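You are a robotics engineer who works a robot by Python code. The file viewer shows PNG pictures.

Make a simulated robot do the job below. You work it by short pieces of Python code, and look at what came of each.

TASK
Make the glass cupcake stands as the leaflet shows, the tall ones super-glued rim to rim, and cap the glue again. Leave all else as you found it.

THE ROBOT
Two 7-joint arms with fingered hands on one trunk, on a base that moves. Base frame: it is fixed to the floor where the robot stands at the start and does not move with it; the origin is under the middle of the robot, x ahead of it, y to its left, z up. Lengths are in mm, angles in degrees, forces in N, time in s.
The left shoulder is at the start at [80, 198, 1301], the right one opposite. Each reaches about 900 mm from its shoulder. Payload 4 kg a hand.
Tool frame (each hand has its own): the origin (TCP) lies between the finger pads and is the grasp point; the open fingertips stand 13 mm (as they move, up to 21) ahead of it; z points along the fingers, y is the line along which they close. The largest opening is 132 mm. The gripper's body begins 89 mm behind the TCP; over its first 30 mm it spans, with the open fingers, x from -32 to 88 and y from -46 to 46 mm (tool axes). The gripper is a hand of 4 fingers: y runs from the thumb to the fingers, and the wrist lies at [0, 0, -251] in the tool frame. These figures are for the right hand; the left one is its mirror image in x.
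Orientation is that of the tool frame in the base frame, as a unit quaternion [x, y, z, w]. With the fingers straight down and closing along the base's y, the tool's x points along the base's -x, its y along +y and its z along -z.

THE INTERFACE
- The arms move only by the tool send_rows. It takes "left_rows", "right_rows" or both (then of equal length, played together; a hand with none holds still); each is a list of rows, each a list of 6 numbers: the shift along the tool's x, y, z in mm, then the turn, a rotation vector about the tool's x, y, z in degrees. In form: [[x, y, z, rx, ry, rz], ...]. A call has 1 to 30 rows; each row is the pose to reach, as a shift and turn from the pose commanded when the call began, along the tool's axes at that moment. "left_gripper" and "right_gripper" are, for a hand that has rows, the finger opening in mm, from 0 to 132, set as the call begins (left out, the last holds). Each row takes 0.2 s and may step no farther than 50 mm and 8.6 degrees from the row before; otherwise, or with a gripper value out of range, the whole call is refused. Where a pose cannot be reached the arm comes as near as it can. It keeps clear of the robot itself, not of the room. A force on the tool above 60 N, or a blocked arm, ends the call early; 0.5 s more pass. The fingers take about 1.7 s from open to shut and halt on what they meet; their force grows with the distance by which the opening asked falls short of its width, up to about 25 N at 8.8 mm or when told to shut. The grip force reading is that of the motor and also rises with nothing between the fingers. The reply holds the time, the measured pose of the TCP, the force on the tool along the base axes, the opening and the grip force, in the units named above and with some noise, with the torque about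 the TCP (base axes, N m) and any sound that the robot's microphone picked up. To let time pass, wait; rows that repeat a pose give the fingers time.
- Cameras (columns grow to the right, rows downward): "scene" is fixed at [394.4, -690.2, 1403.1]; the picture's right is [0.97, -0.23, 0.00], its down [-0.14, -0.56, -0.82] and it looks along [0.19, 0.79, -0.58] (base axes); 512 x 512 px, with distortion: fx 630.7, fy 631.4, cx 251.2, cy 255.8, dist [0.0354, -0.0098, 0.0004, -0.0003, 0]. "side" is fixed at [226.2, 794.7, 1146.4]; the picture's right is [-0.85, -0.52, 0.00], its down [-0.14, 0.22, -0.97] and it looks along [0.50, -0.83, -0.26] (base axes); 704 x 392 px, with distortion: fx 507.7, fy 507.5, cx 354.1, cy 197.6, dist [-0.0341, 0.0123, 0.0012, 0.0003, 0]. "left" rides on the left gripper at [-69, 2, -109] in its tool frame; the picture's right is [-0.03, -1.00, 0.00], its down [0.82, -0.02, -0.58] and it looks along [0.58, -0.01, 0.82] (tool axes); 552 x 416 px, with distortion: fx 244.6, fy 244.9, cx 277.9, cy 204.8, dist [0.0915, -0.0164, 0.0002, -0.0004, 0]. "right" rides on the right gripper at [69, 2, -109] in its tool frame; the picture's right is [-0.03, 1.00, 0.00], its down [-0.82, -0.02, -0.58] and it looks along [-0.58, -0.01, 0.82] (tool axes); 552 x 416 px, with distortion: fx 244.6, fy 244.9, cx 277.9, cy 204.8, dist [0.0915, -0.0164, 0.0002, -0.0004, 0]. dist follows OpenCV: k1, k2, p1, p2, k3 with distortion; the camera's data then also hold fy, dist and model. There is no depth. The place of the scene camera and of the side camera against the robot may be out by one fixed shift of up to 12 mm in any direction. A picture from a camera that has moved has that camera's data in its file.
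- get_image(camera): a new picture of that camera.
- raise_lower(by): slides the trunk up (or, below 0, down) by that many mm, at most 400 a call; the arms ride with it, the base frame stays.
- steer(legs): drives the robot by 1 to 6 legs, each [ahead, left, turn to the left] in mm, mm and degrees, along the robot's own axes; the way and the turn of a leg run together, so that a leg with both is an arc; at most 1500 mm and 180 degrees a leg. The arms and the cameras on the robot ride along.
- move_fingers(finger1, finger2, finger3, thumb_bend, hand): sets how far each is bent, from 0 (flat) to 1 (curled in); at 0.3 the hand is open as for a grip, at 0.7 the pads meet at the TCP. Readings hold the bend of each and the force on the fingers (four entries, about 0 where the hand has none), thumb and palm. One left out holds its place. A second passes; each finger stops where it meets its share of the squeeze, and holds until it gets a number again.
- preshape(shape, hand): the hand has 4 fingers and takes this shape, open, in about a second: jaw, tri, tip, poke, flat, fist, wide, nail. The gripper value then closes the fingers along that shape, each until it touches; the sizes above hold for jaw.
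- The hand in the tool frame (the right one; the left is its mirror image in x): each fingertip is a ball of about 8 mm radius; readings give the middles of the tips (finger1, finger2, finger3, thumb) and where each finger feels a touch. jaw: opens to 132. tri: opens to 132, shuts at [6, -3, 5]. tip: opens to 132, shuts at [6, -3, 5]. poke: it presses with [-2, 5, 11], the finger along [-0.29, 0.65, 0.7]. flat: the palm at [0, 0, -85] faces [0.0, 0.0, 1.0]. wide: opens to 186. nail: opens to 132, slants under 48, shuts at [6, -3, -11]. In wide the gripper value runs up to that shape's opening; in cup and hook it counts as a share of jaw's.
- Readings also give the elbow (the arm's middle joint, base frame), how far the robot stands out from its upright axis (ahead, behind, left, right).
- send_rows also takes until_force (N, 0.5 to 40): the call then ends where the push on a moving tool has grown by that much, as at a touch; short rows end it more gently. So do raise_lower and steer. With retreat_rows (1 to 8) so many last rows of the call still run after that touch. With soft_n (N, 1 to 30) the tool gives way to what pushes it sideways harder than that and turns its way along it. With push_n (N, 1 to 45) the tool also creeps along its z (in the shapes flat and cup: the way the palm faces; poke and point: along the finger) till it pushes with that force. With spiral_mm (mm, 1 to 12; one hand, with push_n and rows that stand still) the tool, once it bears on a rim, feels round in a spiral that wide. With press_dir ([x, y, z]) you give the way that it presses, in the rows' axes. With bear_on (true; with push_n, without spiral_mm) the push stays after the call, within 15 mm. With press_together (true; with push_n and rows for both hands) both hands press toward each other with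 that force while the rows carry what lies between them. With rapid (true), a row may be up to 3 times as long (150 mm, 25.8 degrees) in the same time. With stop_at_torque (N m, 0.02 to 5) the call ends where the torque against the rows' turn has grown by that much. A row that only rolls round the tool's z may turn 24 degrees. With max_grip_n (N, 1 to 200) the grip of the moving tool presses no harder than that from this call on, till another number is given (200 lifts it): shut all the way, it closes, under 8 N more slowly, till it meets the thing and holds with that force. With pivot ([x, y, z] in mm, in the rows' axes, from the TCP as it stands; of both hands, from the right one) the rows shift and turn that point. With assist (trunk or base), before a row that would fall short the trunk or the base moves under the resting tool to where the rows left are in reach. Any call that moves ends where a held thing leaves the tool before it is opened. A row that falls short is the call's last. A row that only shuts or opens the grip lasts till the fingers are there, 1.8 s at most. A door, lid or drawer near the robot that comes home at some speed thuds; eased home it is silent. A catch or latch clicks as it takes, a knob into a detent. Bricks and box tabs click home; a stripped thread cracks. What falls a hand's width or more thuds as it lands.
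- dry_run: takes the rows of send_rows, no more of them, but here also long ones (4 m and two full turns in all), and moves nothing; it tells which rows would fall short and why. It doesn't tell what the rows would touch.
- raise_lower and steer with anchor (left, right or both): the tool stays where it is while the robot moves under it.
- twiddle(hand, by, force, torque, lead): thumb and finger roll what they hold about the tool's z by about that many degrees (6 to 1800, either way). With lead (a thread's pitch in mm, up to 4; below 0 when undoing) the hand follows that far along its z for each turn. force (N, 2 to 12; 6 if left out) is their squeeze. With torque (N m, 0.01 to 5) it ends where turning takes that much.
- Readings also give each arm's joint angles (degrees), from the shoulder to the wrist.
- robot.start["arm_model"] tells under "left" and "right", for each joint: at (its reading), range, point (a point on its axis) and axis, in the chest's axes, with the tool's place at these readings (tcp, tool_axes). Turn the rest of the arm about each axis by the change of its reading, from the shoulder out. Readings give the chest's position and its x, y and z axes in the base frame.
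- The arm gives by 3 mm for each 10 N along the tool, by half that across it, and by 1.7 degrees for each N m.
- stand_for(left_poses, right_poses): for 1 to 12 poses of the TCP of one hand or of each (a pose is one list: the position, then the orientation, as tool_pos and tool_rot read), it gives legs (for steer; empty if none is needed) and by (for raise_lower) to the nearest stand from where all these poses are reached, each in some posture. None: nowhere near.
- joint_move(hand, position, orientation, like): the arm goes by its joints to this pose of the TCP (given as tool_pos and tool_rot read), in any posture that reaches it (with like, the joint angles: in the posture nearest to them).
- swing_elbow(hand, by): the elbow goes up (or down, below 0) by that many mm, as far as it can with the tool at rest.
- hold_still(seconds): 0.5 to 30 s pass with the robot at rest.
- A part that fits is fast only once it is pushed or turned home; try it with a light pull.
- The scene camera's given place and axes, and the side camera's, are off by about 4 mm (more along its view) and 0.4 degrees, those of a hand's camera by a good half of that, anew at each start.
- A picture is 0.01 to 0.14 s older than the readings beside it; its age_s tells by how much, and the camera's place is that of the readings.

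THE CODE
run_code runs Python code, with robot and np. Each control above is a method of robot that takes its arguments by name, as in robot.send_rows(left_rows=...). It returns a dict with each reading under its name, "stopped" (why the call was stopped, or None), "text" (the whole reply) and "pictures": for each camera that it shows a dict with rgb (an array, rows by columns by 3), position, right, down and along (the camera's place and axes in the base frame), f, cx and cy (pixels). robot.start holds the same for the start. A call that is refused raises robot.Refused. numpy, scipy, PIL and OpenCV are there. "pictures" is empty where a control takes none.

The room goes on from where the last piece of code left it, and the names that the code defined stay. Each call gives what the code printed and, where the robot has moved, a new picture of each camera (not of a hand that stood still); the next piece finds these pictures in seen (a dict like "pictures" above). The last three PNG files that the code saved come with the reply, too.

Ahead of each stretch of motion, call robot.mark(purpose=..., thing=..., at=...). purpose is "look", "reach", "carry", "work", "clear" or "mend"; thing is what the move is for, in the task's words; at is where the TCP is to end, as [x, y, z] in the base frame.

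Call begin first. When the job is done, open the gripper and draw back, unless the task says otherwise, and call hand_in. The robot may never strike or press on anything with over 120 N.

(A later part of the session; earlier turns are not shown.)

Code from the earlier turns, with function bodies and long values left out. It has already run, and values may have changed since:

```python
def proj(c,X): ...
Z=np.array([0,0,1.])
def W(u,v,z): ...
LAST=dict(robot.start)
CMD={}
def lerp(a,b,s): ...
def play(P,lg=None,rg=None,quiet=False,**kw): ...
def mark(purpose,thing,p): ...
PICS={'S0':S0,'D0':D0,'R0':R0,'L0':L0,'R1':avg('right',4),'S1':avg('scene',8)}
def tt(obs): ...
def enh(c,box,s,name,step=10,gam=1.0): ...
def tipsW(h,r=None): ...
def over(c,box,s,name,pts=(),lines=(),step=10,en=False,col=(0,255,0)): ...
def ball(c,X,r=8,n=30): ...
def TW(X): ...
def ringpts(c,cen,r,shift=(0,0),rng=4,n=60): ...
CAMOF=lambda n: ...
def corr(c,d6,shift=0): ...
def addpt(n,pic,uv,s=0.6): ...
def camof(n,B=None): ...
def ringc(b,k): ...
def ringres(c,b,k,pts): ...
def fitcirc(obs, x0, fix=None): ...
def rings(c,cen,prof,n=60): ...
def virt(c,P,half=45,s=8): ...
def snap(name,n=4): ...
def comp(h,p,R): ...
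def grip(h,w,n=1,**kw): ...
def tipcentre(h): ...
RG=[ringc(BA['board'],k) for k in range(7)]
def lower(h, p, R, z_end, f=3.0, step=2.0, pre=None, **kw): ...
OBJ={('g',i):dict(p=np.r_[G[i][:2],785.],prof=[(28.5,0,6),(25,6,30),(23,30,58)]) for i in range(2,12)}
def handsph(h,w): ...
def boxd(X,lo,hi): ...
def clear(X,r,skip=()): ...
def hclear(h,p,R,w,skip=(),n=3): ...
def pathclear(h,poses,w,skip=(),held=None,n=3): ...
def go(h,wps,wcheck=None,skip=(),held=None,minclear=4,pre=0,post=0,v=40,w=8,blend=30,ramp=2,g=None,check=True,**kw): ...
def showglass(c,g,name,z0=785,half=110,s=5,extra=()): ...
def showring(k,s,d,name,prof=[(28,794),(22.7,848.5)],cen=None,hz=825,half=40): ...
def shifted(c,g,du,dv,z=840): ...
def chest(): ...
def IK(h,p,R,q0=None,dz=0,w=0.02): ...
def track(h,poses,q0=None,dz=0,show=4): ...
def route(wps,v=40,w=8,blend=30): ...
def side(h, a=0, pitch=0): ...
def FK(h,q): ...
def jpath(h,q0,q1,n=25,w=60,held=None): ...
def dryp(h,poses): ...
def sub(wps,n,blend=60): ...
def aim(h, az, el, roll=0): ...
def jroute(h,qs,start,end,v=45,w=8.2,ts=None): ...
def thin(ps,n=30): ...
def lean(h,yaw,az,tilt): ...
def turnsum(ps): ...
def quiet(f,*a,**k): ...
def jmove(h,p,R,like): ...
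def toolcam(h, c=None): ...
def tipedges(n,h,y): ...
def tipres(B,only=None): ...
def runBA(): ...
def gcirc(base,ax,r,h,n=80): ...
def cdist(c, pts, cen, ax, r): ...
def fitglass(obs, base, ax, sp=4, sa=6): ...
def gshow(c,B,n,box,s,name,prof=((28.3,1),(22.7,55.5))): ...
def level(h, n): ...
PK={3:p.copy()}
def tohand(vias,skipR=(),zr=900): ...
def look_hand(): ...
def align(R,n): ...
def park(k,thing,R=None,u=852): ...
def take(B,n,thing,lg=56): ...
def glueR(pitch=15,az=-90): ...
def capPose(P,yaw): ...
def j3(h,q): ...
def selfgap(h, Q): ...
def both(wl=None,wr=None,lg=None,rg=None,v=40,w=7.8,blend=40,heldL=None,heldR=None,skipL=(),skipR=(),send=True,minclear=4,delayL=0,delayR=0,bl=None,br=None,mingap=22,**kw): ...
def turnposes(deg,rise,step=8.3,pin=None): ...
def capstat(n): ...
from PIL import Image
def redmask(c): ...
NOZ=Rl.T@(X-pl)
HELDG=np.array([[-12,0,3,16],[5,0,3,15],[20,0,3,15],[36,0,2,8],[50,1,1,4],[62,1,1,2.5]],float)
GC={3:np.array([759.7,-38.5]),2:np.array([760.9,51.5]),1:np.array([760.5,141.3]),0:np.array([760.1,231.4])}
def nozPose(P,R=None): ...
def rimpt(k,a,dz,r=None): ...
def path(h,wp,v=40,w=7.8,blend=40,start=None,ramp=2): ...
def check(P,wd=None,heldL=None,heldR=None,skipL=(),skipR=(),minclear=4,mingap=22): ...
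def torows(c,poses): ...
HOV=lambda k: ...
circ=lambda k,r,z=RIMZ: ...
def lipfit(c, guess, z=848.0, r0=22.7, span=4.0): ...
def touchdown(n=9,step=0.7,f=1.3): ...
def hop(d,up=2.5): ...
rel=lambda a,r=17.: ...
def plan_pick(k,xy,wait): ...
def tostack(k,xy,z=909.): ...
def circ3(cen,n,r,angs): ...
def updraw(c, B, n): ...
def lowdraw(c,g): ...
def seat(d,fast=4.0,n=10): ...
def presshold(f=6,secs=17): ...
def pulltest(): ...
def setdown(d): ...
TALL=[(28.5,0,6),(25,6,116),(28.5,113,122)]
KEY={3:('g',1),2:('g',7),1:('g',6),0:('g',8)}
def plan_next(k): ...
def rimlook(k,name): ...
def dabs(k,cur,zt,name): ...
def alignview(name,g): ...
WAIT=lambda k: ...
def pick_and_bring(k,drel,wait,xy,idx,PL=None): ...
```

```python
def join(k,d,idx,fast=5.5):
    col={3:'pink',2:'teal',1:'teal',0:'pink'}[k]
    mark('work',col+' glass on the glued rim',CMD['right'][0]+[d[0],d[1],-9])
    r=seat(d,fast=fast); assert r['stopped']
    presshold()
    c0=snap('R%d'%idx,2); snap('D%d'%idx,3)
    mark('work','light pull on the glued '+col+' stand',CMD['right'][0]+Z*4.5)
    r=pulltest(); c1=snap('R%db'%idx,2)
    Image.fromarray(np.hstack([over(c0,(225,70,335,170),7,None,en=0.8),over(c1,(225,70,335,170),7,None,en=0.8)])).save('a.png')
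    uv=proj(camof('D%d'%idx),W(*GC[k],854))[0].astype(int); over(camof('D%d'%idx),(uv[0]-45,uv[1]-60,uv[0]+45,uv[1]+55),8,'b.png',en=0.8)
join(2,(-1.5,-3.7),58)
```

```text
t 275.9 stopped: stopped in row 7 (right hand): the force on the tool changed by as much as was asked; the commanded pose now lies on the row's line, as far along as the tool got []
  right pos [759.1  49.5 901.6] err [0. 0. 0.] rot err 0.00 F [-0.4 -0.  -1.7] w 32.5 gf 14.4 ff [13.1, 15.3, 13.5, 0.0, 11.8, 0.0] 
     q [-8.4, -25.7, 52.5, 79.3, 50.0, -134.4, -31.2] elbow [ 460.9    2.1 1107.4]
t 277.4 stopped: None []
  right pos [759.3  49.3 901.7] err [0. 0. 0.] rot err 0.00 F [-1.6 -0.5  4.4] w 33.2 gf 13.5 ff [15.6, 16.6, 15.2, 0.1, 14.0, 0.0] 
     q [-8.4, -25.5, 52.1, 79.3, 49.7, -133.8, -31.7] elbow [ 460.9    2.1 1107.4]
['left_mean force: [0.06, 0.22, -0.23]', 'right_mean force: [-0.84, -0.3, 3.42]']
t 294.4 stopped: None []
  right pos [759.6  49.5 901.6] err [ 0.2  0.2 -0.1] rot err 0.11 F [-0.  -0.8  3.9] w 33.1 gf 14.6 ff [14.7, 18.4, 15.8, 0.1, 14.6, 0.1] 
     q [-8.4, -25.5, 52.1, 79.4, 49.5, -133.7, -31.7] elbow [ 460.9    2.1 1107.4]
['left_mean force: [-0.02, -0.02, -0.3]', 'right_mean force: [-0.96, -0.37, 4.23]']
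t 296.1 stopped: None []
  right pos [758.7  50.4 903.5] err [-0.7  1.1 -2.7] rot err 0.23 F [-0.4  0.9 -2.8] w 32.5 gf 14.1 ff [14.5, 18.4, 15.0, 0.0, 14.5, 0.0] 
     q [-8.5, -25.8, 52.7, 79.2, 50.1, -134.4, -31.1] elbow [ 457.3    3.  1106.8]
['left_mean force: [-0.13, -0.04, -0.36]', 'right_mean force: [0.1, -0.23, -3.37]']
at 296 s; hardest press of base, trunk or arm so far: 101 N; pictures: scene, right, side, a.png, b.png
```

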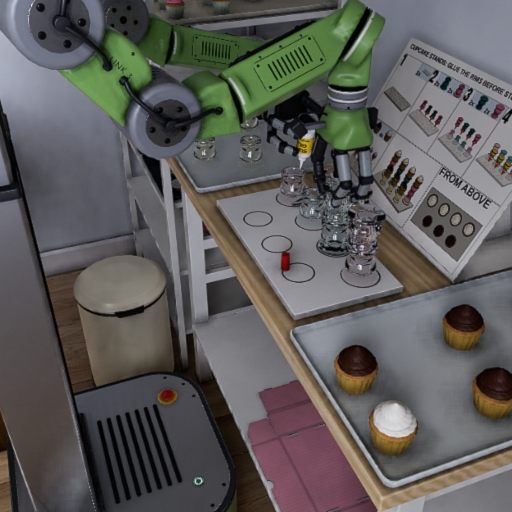

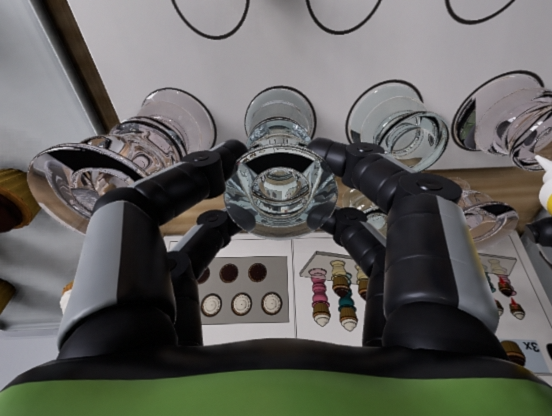

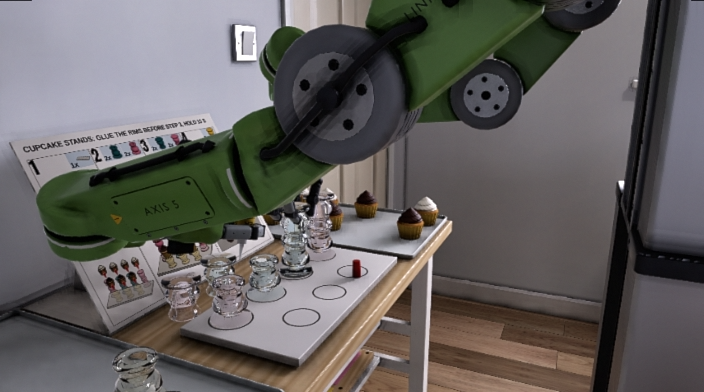

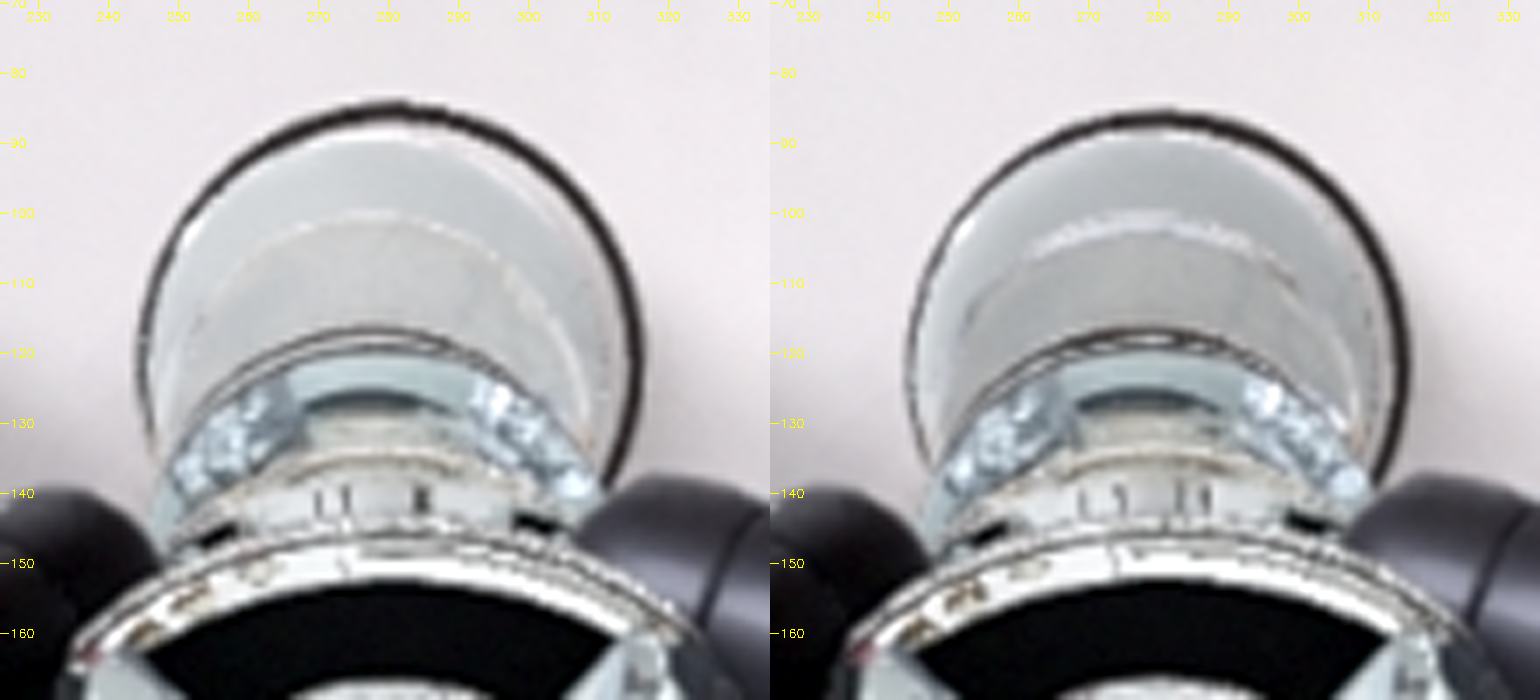

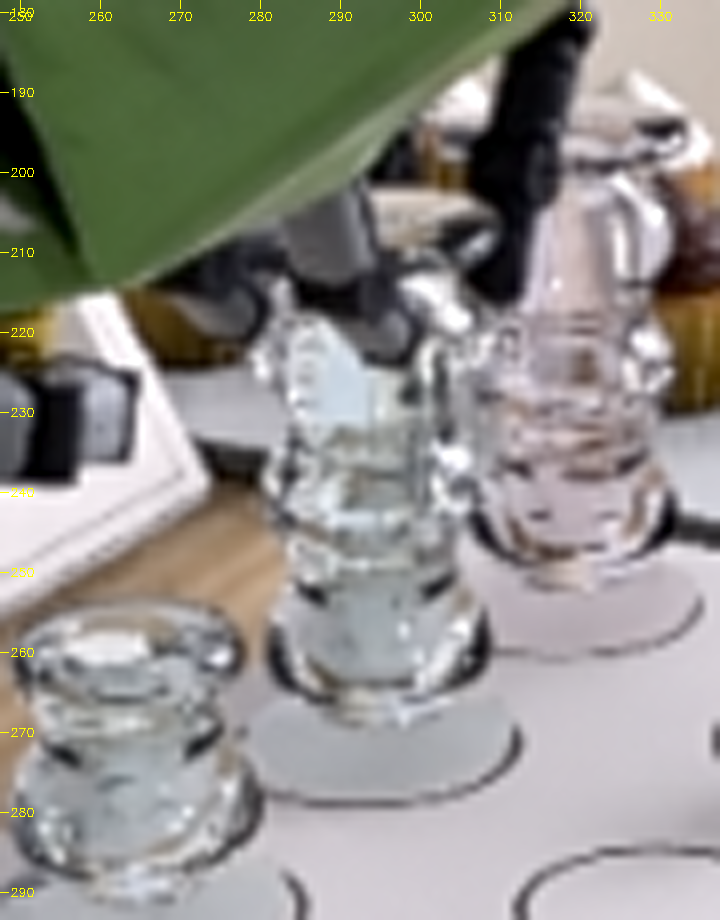

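```python
def finish(k,d):
    col={3:'pink',2:'teal',1:'teal',0:'pink'}[k]
    mark('carry',col+' stand',CMD['right'][0]+[d[0],d[1],-3])
    r=setdown(d); assert r['stopped']
    mark('clear',col+' stand',CMD['right'][0])
    grip('right',61,n=2)
    OBJ[KEY[k]]['prof']=TALL; OBJ[KEY[k]]['p']=np.array([RG[k][0],RG[k][1]-0.3,793])
def plan_next(k):
    p,R=CMD['right']
    PR=path('right',[(p+Z*52,R),HOV(k)],blend=16,v=32)
    e=nozPose(rimpt(k,225,5,17)+[0,-1.5,0.5]); pl,Rl=CMD['left']
    PL=[CMD['left']]*6+path('left',[(e[0]+[0,12,14],e[1]),e],blend=20,v=25)
    P={'left':PL,'right':PR}; ok,dm=check(P,heldL=HELDG,skipL=[KEY[k]],minclear=2); return P,ok,dm,e
finish(2,(0,0.6))
P,ok,dm,e=plan_next(1); assert ok and dm>15
mark('carry','glue',e[0])
play(P)
cur,zt=rimlook(1,'L59'); cr=snap('R59',3)
over(cr,(250,60,430,150),6,'b.png',en=0.9,lines=[proj(cr,TW(circ3(np.r_[PK[j][:2],842],Z,28.3,np.arange(0,360,6)))) for j in (1,0)])
```

```text
t 297.9 stopped: stopped in row 7 (right hand): the force on the tool changed by as much as was asked; the commanded pose now lies on the row's line, as far along as the tool got []
  right pos [759.3  50.1 903.5] err [0. 0. 0.] rot err 0.00 F [ 0.4  1.5 -1.5] w 32.5 gf 14.1 ff [15.1, 18.7, 15.9, 0.1, 14.5, 0.1] 
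     q [-8.4, -25.9, 52.5, 79.4, 49.8, -134.0, -31.5] elbow [ 455.5    4.3 1105.4]
t 299.8 stopped: None []
  right pos [759.3  50.4 903. ] err [-0.1  0.3 -0.5] rot err 0.00 F [-0.2  0.1 -0.7] w 61.0 gf 0.0 ff [0.0, 0.1, 0.0, 0.1, 0.0, 0.0] 
     q [-8.5, -25.8, 52.4, 79.2, 49.8, -134.0, -31.4] elbow [ 455.5    4.3 1105.4]
   tips [[18.2, 39.2, 5.2], [-18.4, 39.5, 5.6], [-18.2, -38.8, 5.7], [18.8, -38.4, 5.0]]
left 12 rows [(17.2, ('g', 7)), (22.5, ('g', 8)), (67.1, 'table')] column gap 39 end q [ -7. -23.  58.  36. 107. -99.  13.]
right 12 rows [(3.7, ('g', 7)), (8.5, ('g', 1)), (54.6, ('g', 6))] column gap 37 end q [ -17.   -3.   58.   56.   56. -142.  -17.]
hand to hand min 20.0 at row 8 end 30.0
['every row is in reach']
t 302.7 stopped: None []
  left pos [745.9 110.8 922.1] err [-0.6 -1.1 -0.6] rot err 0.23 F [ 0.7 -0.3 -0.3] w 26.2 gf 3.2 ff [2.0, 2.1, 2.1, 0.1, 2.1, 0.0] 
     q [-7.1, -23.4, 58.1, 37.1, 106.6, -98.1, 13.1] elbow [ 481.7  384.4 1114.8]
  right pos [853.1 128.  973.9] err [ 0.9 -0.1 -1.1] rot err 0.12 F [ 0.3 -0.6 -0.5] w 61.0 gf 0.0 ff [0.1, 0.0, 0.1, 0.0, 0.0, 0.0] 
     q [-16.6, -3.8, 59.0, 54.7, 55.1, -141.5, -17.9] elbow [ 562.1   41.7 1157.3]
lip [760.5 138.9  21.6] tip [747.  126.9 859.3] by arm [747.8 126.9 859.3] rel [-13.6 -12. ]
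at 303 s; hardest press of base, trunk or arm so far: 101 N; pictures: scene, right, left, side, a.png, b.png
```

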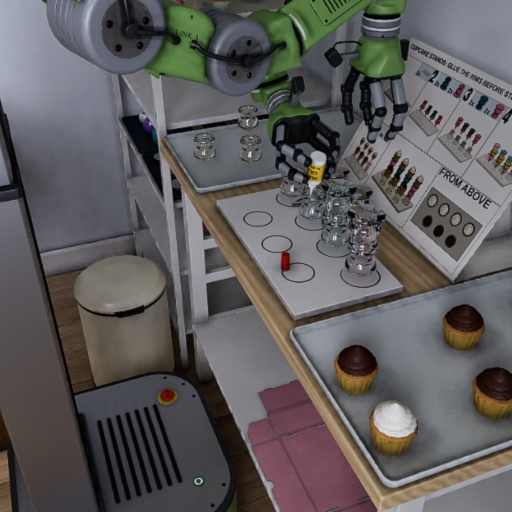

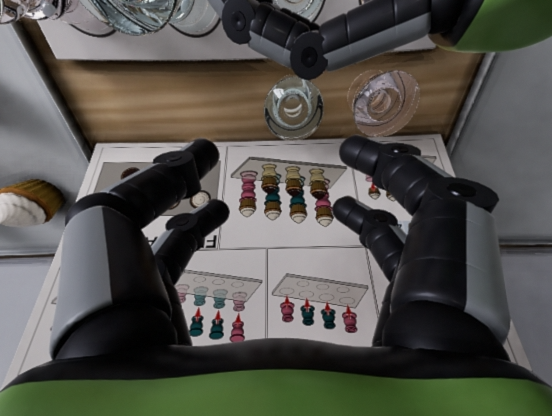

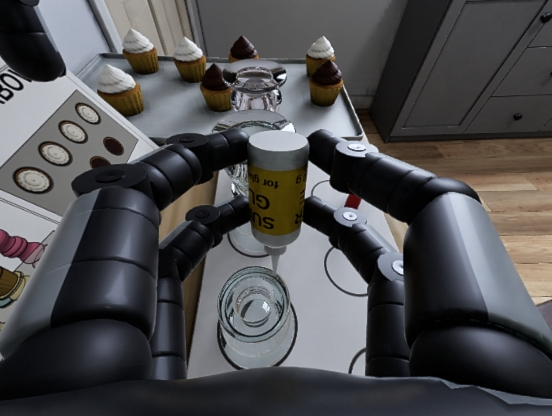

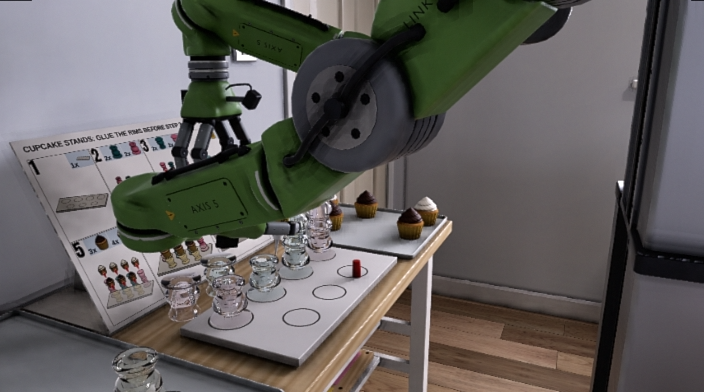

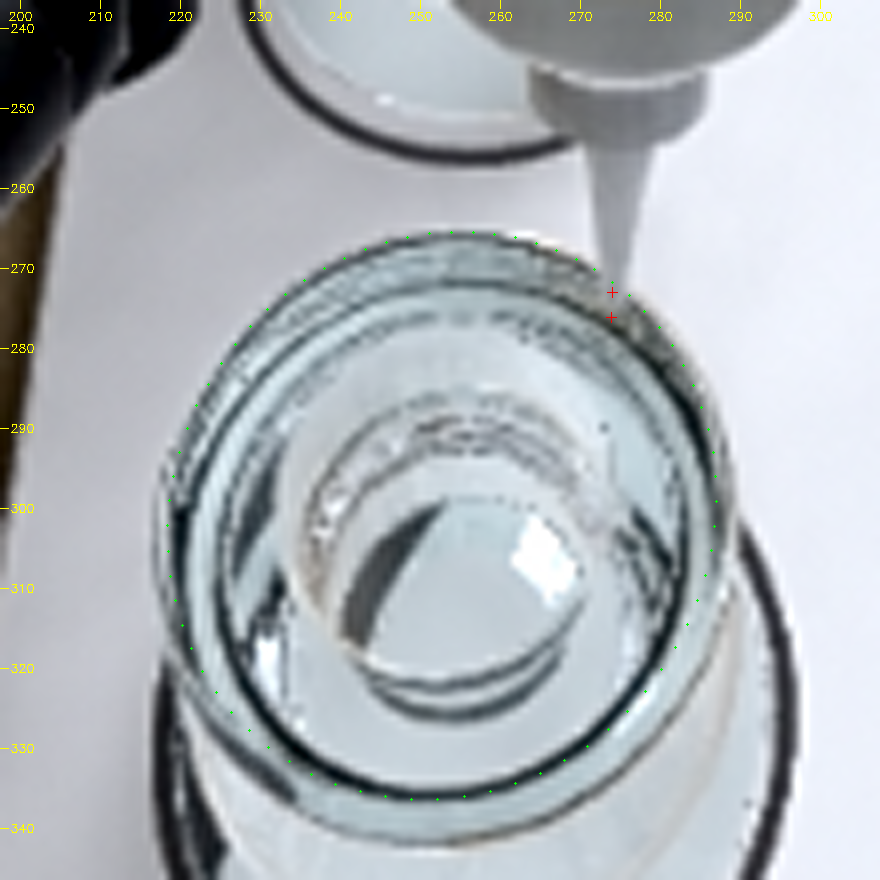

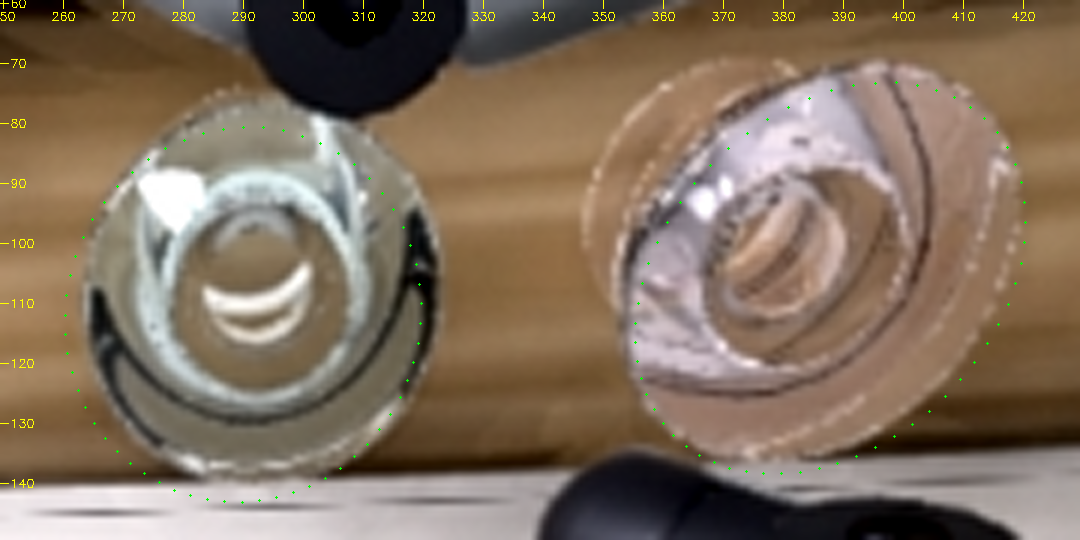

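```python
dabs(1,np.array([-13.2,-13.8]),zt,'L60')
import shutil; shutil.copy('a.png','c.png')
WAIT=lambda k:nozPose(np.array([762.,GC[k][1]+142,875.]))
cr=pick_and_bring(1,(-3.3,14),WAIT(1),(759.8,140.8),61)
alignview('R61',(760.5,141))
Image.open('c.png').save('c.png')
```

```text
first 304.9 stopped in row 8 ( [749.1 127.5 854.1] [ 0.4 -0.2  0.8]
  dab t 307.9 stop stopped in row 6 ( tip [773.8 127.9 854.8] F [ 0.8 -0.3 -0.5] []
  dab t 310.7 stop stopped in row 5 ( tip [774.3 152.2 855.2] F [-0.3  0.3 -0.2] []
  dab t 313.5 stop stopped in row 5 ( tip [748.4 152.8 855.2] F [ 0.1 -1.1  0.6] []
left 12 rows [(21.7, ('g', 8)), (45.8, ('g', 7)), (58.5, 'rack')] column gap 36 end q [  18.  -17.   61.   28.  117. -132.   24.]
right 12 rows [(6.3, ('p', 0)), (29.5, 'table'), (39.2, 'leaflet')] column gap 99 end q [ -18.    4.   35.   53.   36. -111.  -35.]
hand to hand min 25.0 at row 0 end 75.0
['every row is in reach']
[array([748., 158., 866.]), array([750., 177., 877.]), array([754., 212., 876.]), array([758., 248., 876.]), array([761., 271., 875.]), array([762., 283., 875.])]
t 317.1 stopped: None []
  left pos [762.6 268.6 937. ] err [ 2.6  1.2 -0.8] rot err 0.48 F [-0.6 -0.5  0. ] w 26.2 gf 3.7 ff [2.0, 2.2, 2.1, 0.1, 2.0, 0.0] 
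     q [18.0, -16.6, 60.2, 28.1, 117.0, -132.4, 24.6] elbow [ 512.2  423.8 1131.2]
  right pos [850.3 141.3 829.8] err [ 1.4 -0.8 -0.6] rot err 0.12 F [-0.4 -1.2  0. ] w 61.0 gf 0.1 ff [0.0, 0.0, 0.0, 0.0, 0.0, 0.0] 
     q [-18.4, 3.3, 35.0, 52.6, 35.8, -110.4, -35.5] elbow [ 556.2   43.8 1117.1]
t 319.2 stopped: None []
  right pos [850.5 141.5 829.8] err [ 1.7 -0.6 -0.6] rot err 0.12 F [ 1.1 -0.5 -0.6] w 29.6 gf 14.1 ff [12.3, 14.6, 12.4, 0.0, 12.5, 0.0] 
     q [-18.4, 3.2, 35.0, 52.7, 35.7, -110.3, -35.5] elbow [ 559.6   44.2 1112. ]
   tips [[17.9, 21.4, 3.9], [-17.5, 22.8, 4.8], [-18.1, -20.7, 4.0], [19.3, -21.8, 5.6]]
[ 0.3  0.  28.3]
Traceback (most recent call last):
  File "code115", line 4, in <module>
    cr=pick_and_bring(1,(-3.3,14),WAIT(1),(759.8,140.8),61)
  File "code112", line 13, in pick_and_bring
    grip('right',4,n=3,max_grip_n=14); tc=tipcentre('right'); print(tc); assert 30<LAST['right_width']<38
                                                                                ^^^^^^^^^^^^^^^^^^^^^^^^^
AssertionError
at 319 s; hardest press of base, trunk or arm so far: 101 N; pictures: scene, right, left, side, a.png, c.png
```

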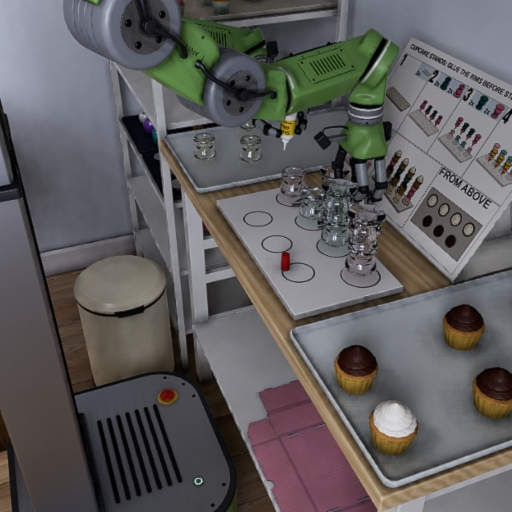

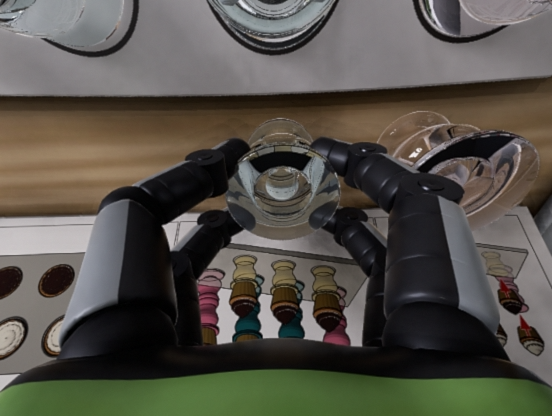

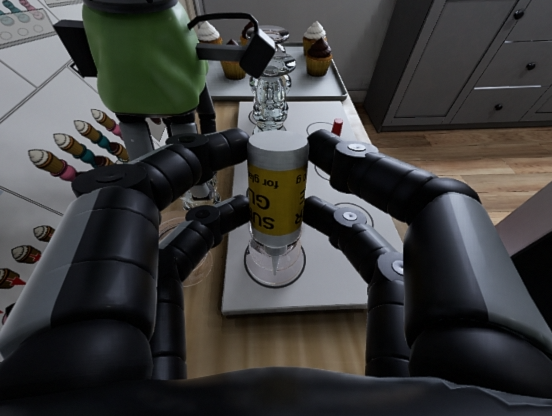

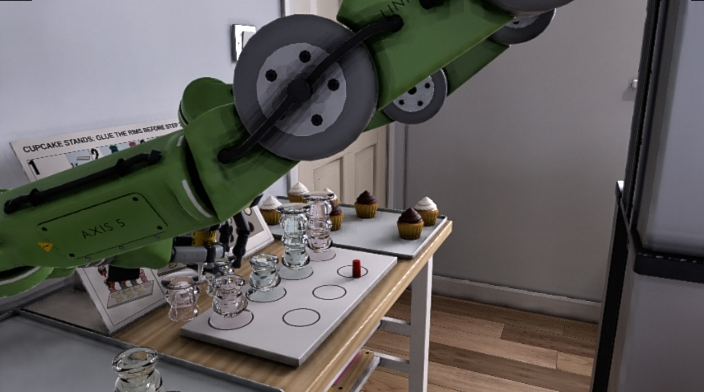

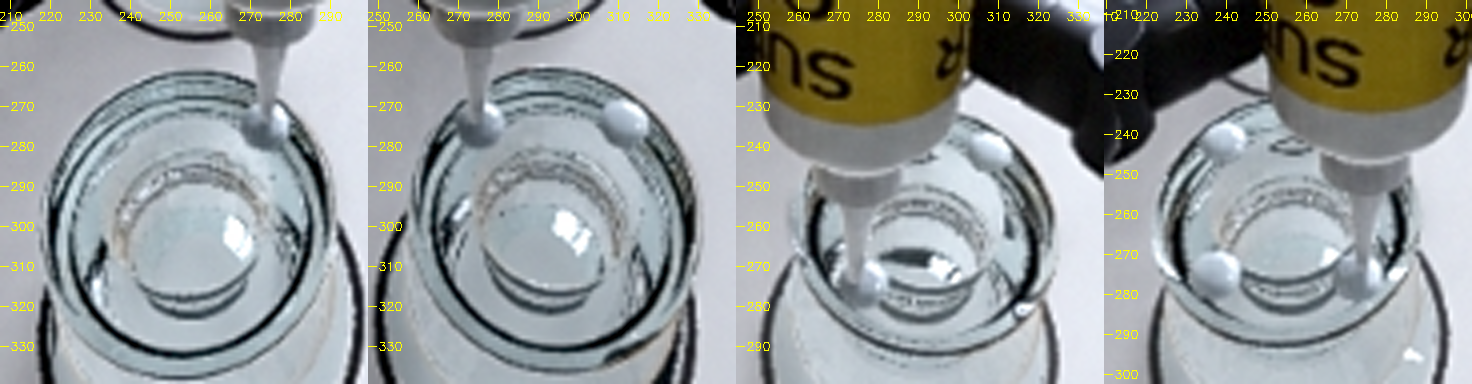

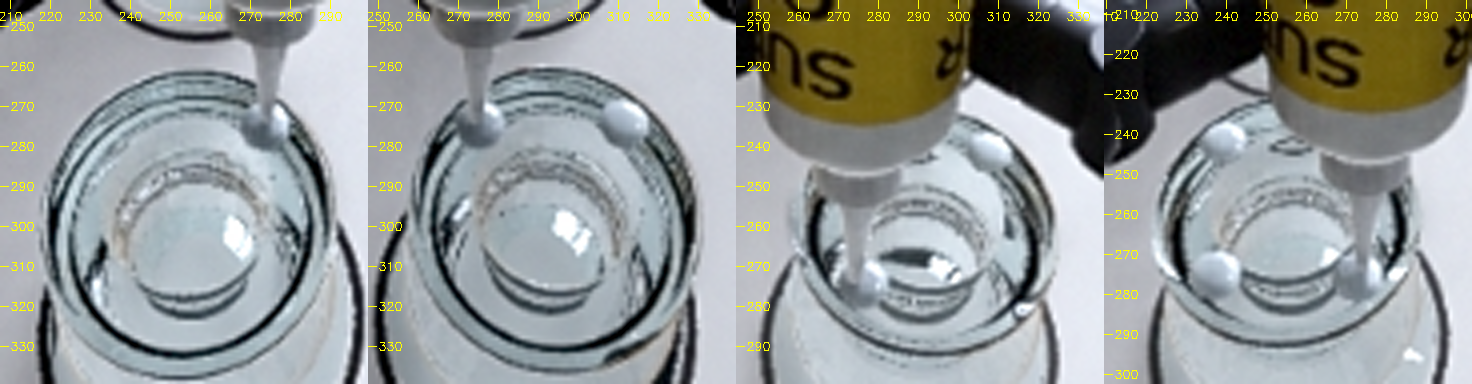

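```python
def bring(k,xy,idx):
    col={3:'pink',2:'teal',1:'teal',0:'pink'}[k]
    snap('R%da'%idx,1)
    P,ok,dm,tgt=tostack(k,xy,z=911.5); assert ok and dm>10
    mark('carry',col+' glass',tgt[0]-Z*9)
    play(P); del OBJ[('p',k)]
    cr=snap('R%d'%idx,3); cs=snap('S%d'%idx,3); cd=snap('D%d'%idx,3)
    return cr
cr=bring(1,(759.5,140.3),61)
alignview('R61',(760.5,141))
Image.fromarray(np.hstack([over(camof('R61a'),(215,105,350,245),5,None,en=0.8),over(cr,(215,105,350,245),5,None,en=0.8)])).save('b.png')
uv=proj(camof('D61'),W(*GC[1],854))[0].astype(int); over(camof('D61'),(uv[0]-45,uv[1]-60,uv[0]+45,uv[1]+55),8,'c.png',en=0.8)
```

```text
right 8 rows [(4.1, ('g', 6)), (19.6, ('p', 0)), (20.2, ('g', 7))] column gap 51 end q [ -23.  -24.   59.   70.   49. -133.  -18.]
hand to hand min 49.0 at row 5 end 50.0
['every row is in reach']
t 321.4 stopped: None []
  right pos [759.2 139.4 909.6] err [ 1.4 -1.4 -2.5] rot err 0.25 F [-0.3 -0.4 -1.2] w 29.5 gf 13.4 ff [13.5, 15.8, 13.3, 0.1, 13.3, 0.1] 
     q [-22.8, -23.4, 58.3, 70.7, 49.1, -133.2, -17.7] elbow [ 476.    21.2 1116.6]
hand [759.2 139.4 909.6] drawn upper at [759.2 138.6] lower at (760.5, 141)
at 321 s; hardest press of base, trunk or arm so far: 101 N; pictures: scene, right, side, a.png, b.png, c.png
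```

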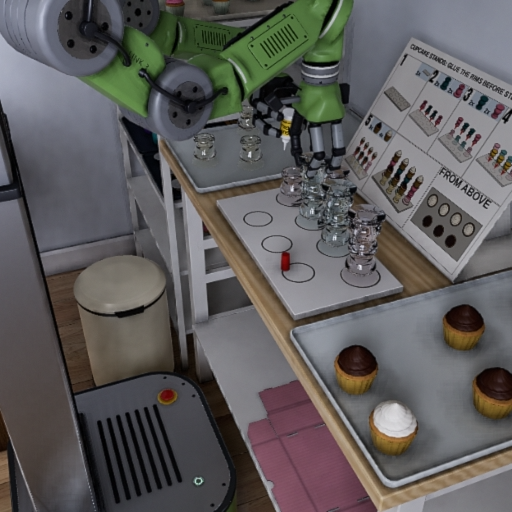

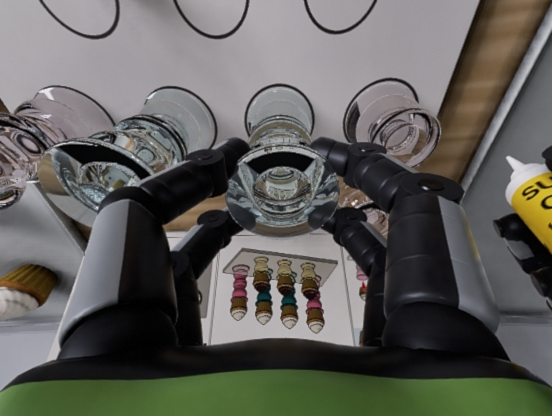

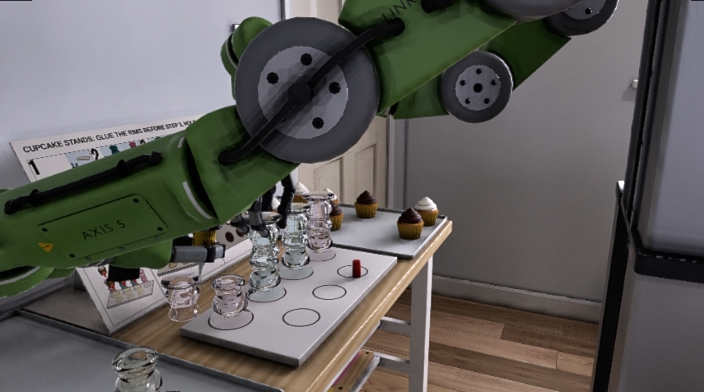

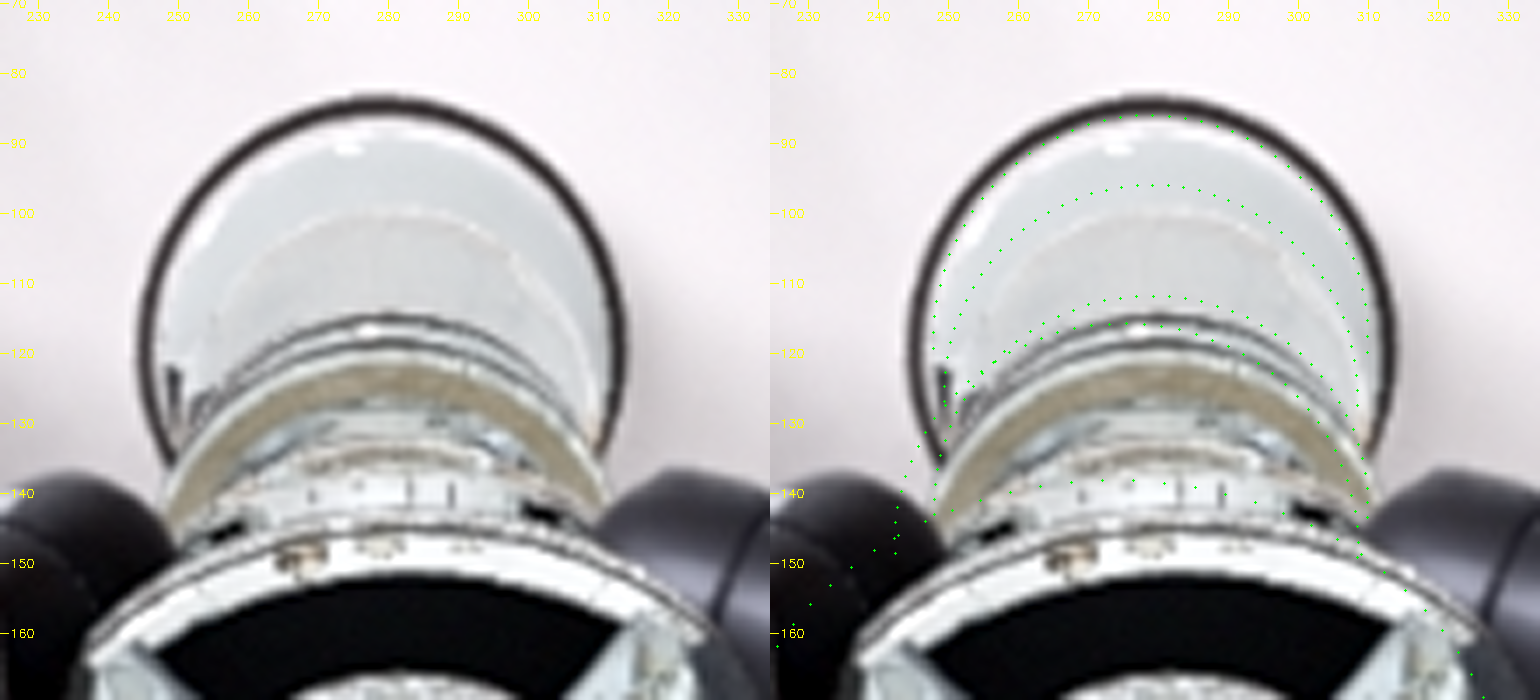

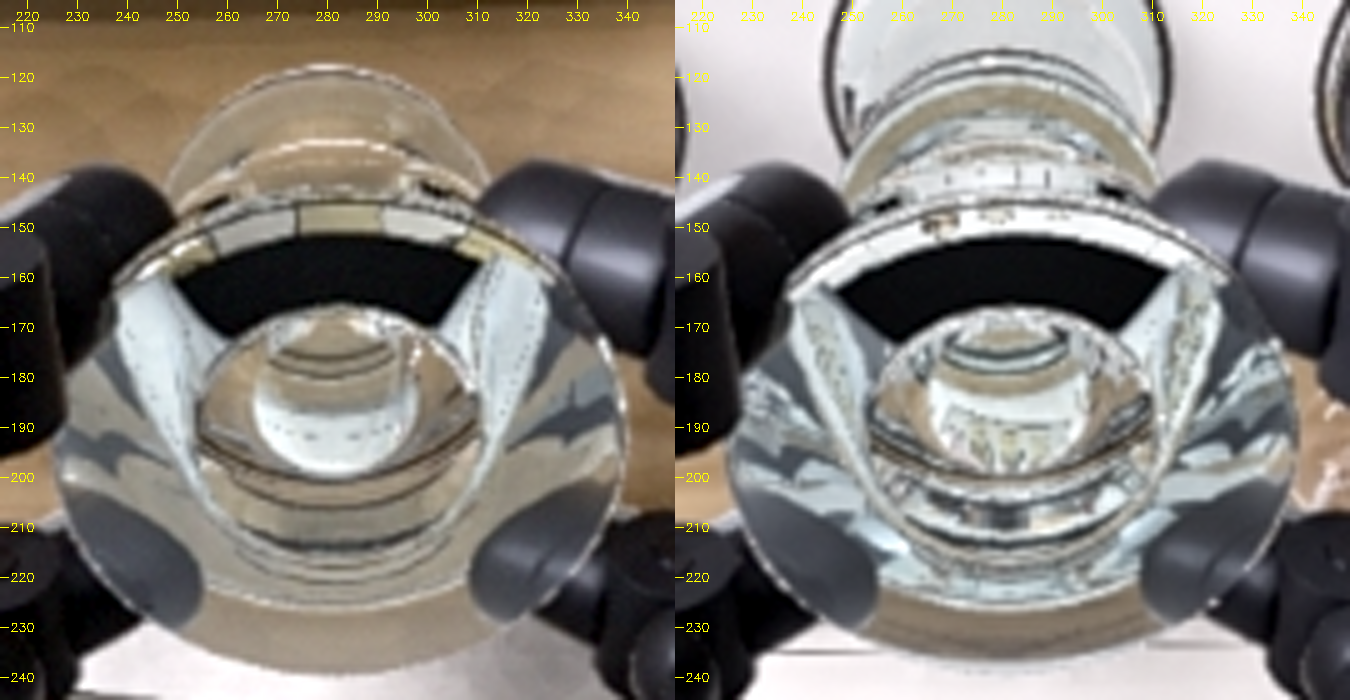

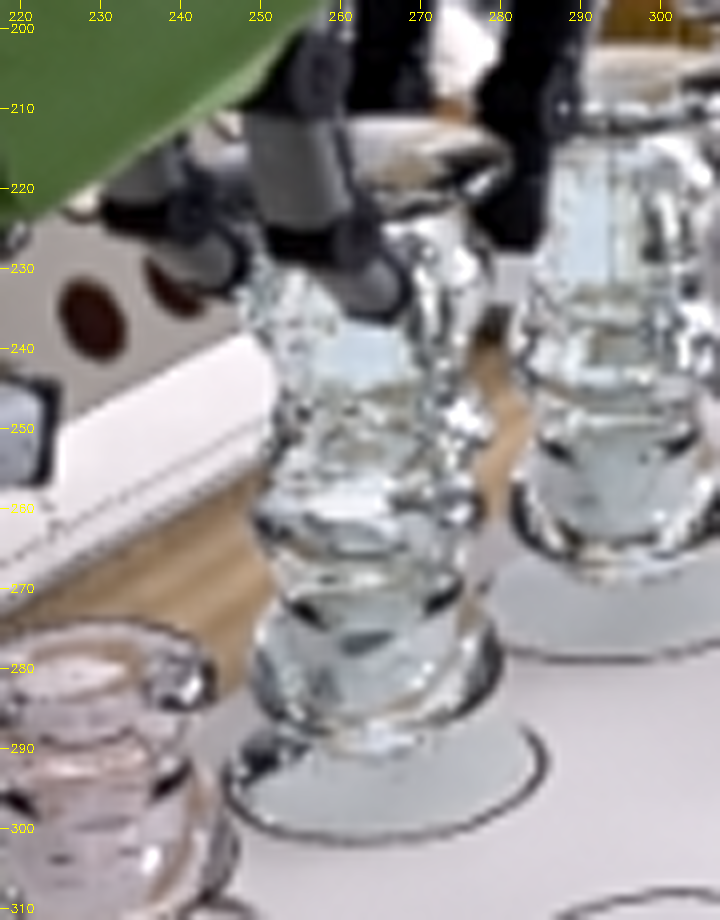

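```python
join(1,(1.5,0.1),62,fast=4.0)
```

```text
t 323.5 stopped: stopped in row 8 (right hand): the force on the tool changed by as much as was asked; the commanded pose now lies on the row's line, as far along as the tool got []
  right pos [761.2 139.8 903.3] err [0. 0. 0.] rot err 0.00 F [ 0.7 -0.1 -2.4] w 29.5 gf 14.0 ff [14.4, 16.4, 14.4, 0.0, 13.4, 0.0] 
     q [-22.8, -22.7, 56.8, 70.3, 48.0, -131.5, -18.8] elbow [ 479.9   20.1 1114.7]
t 325.0 stopped: None []
  right pos [762.5 141.7 902.2] err [0. 0. 0.] rot err 0.00 F [-1.4 -1.1  3.5] w 30.0 gf 13.7 ff [15.9, 17.4, 15.9, 0.1, 15.5, 0.1] 
     q [-22.8, -22.5, 56.5, 70.3, 47.7, -131.0, -19.2] elbow [ 479.1   18.2 1114.9]
['left_mean force: [0.23, -0.1, -0.3]', 'right_mean force: [-0.54, -0.67, 3.93]']
t 342.0 stopped: None []
  right pos [762.7 142.  902.1] err [ 0.2  0.4 -0.1] rot err 0.23 F [-0.4 -0.   4.1] w 30.0 gf 14.4 ff [16.4, 18.1, 16.6, 0.1, 16.6, 0.0] 
     q [-22.7, -22.4, 56.4, 70.3, 47.6, -130.8, -19.3] elbow [ 479.1   18.2 1114.9]
['left_mean force: [0.03, -0.02, -0.27]', 'right_mean force: [-0.58, -0.69, 4.72]']
t 343.7 stopped: None []
  right pos [761.1 140.5 902.3] err [-1.4 -1.1 -4.4] rot err 0.16 F [-0.5  0.1 -3.7] w 30.0 gf 14.1 ff [15.4, 18.2, 15.1, 0.0, 16.2, 0.0] 
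     q [-22.8, -22.7, 57.1, 70.2, 48.1, -131.6, -18.8] elbow [ 480.9   18.5 1111. ]
['left_mean force: [-0.11, 0.08, -0.05]', 'right_mean force: [0.09, 0.14, -3.37]']
at 344 s; hardest press of base, trunk or arm so far: 101 N; pictures: scene, right, side, a.png, b.png
```

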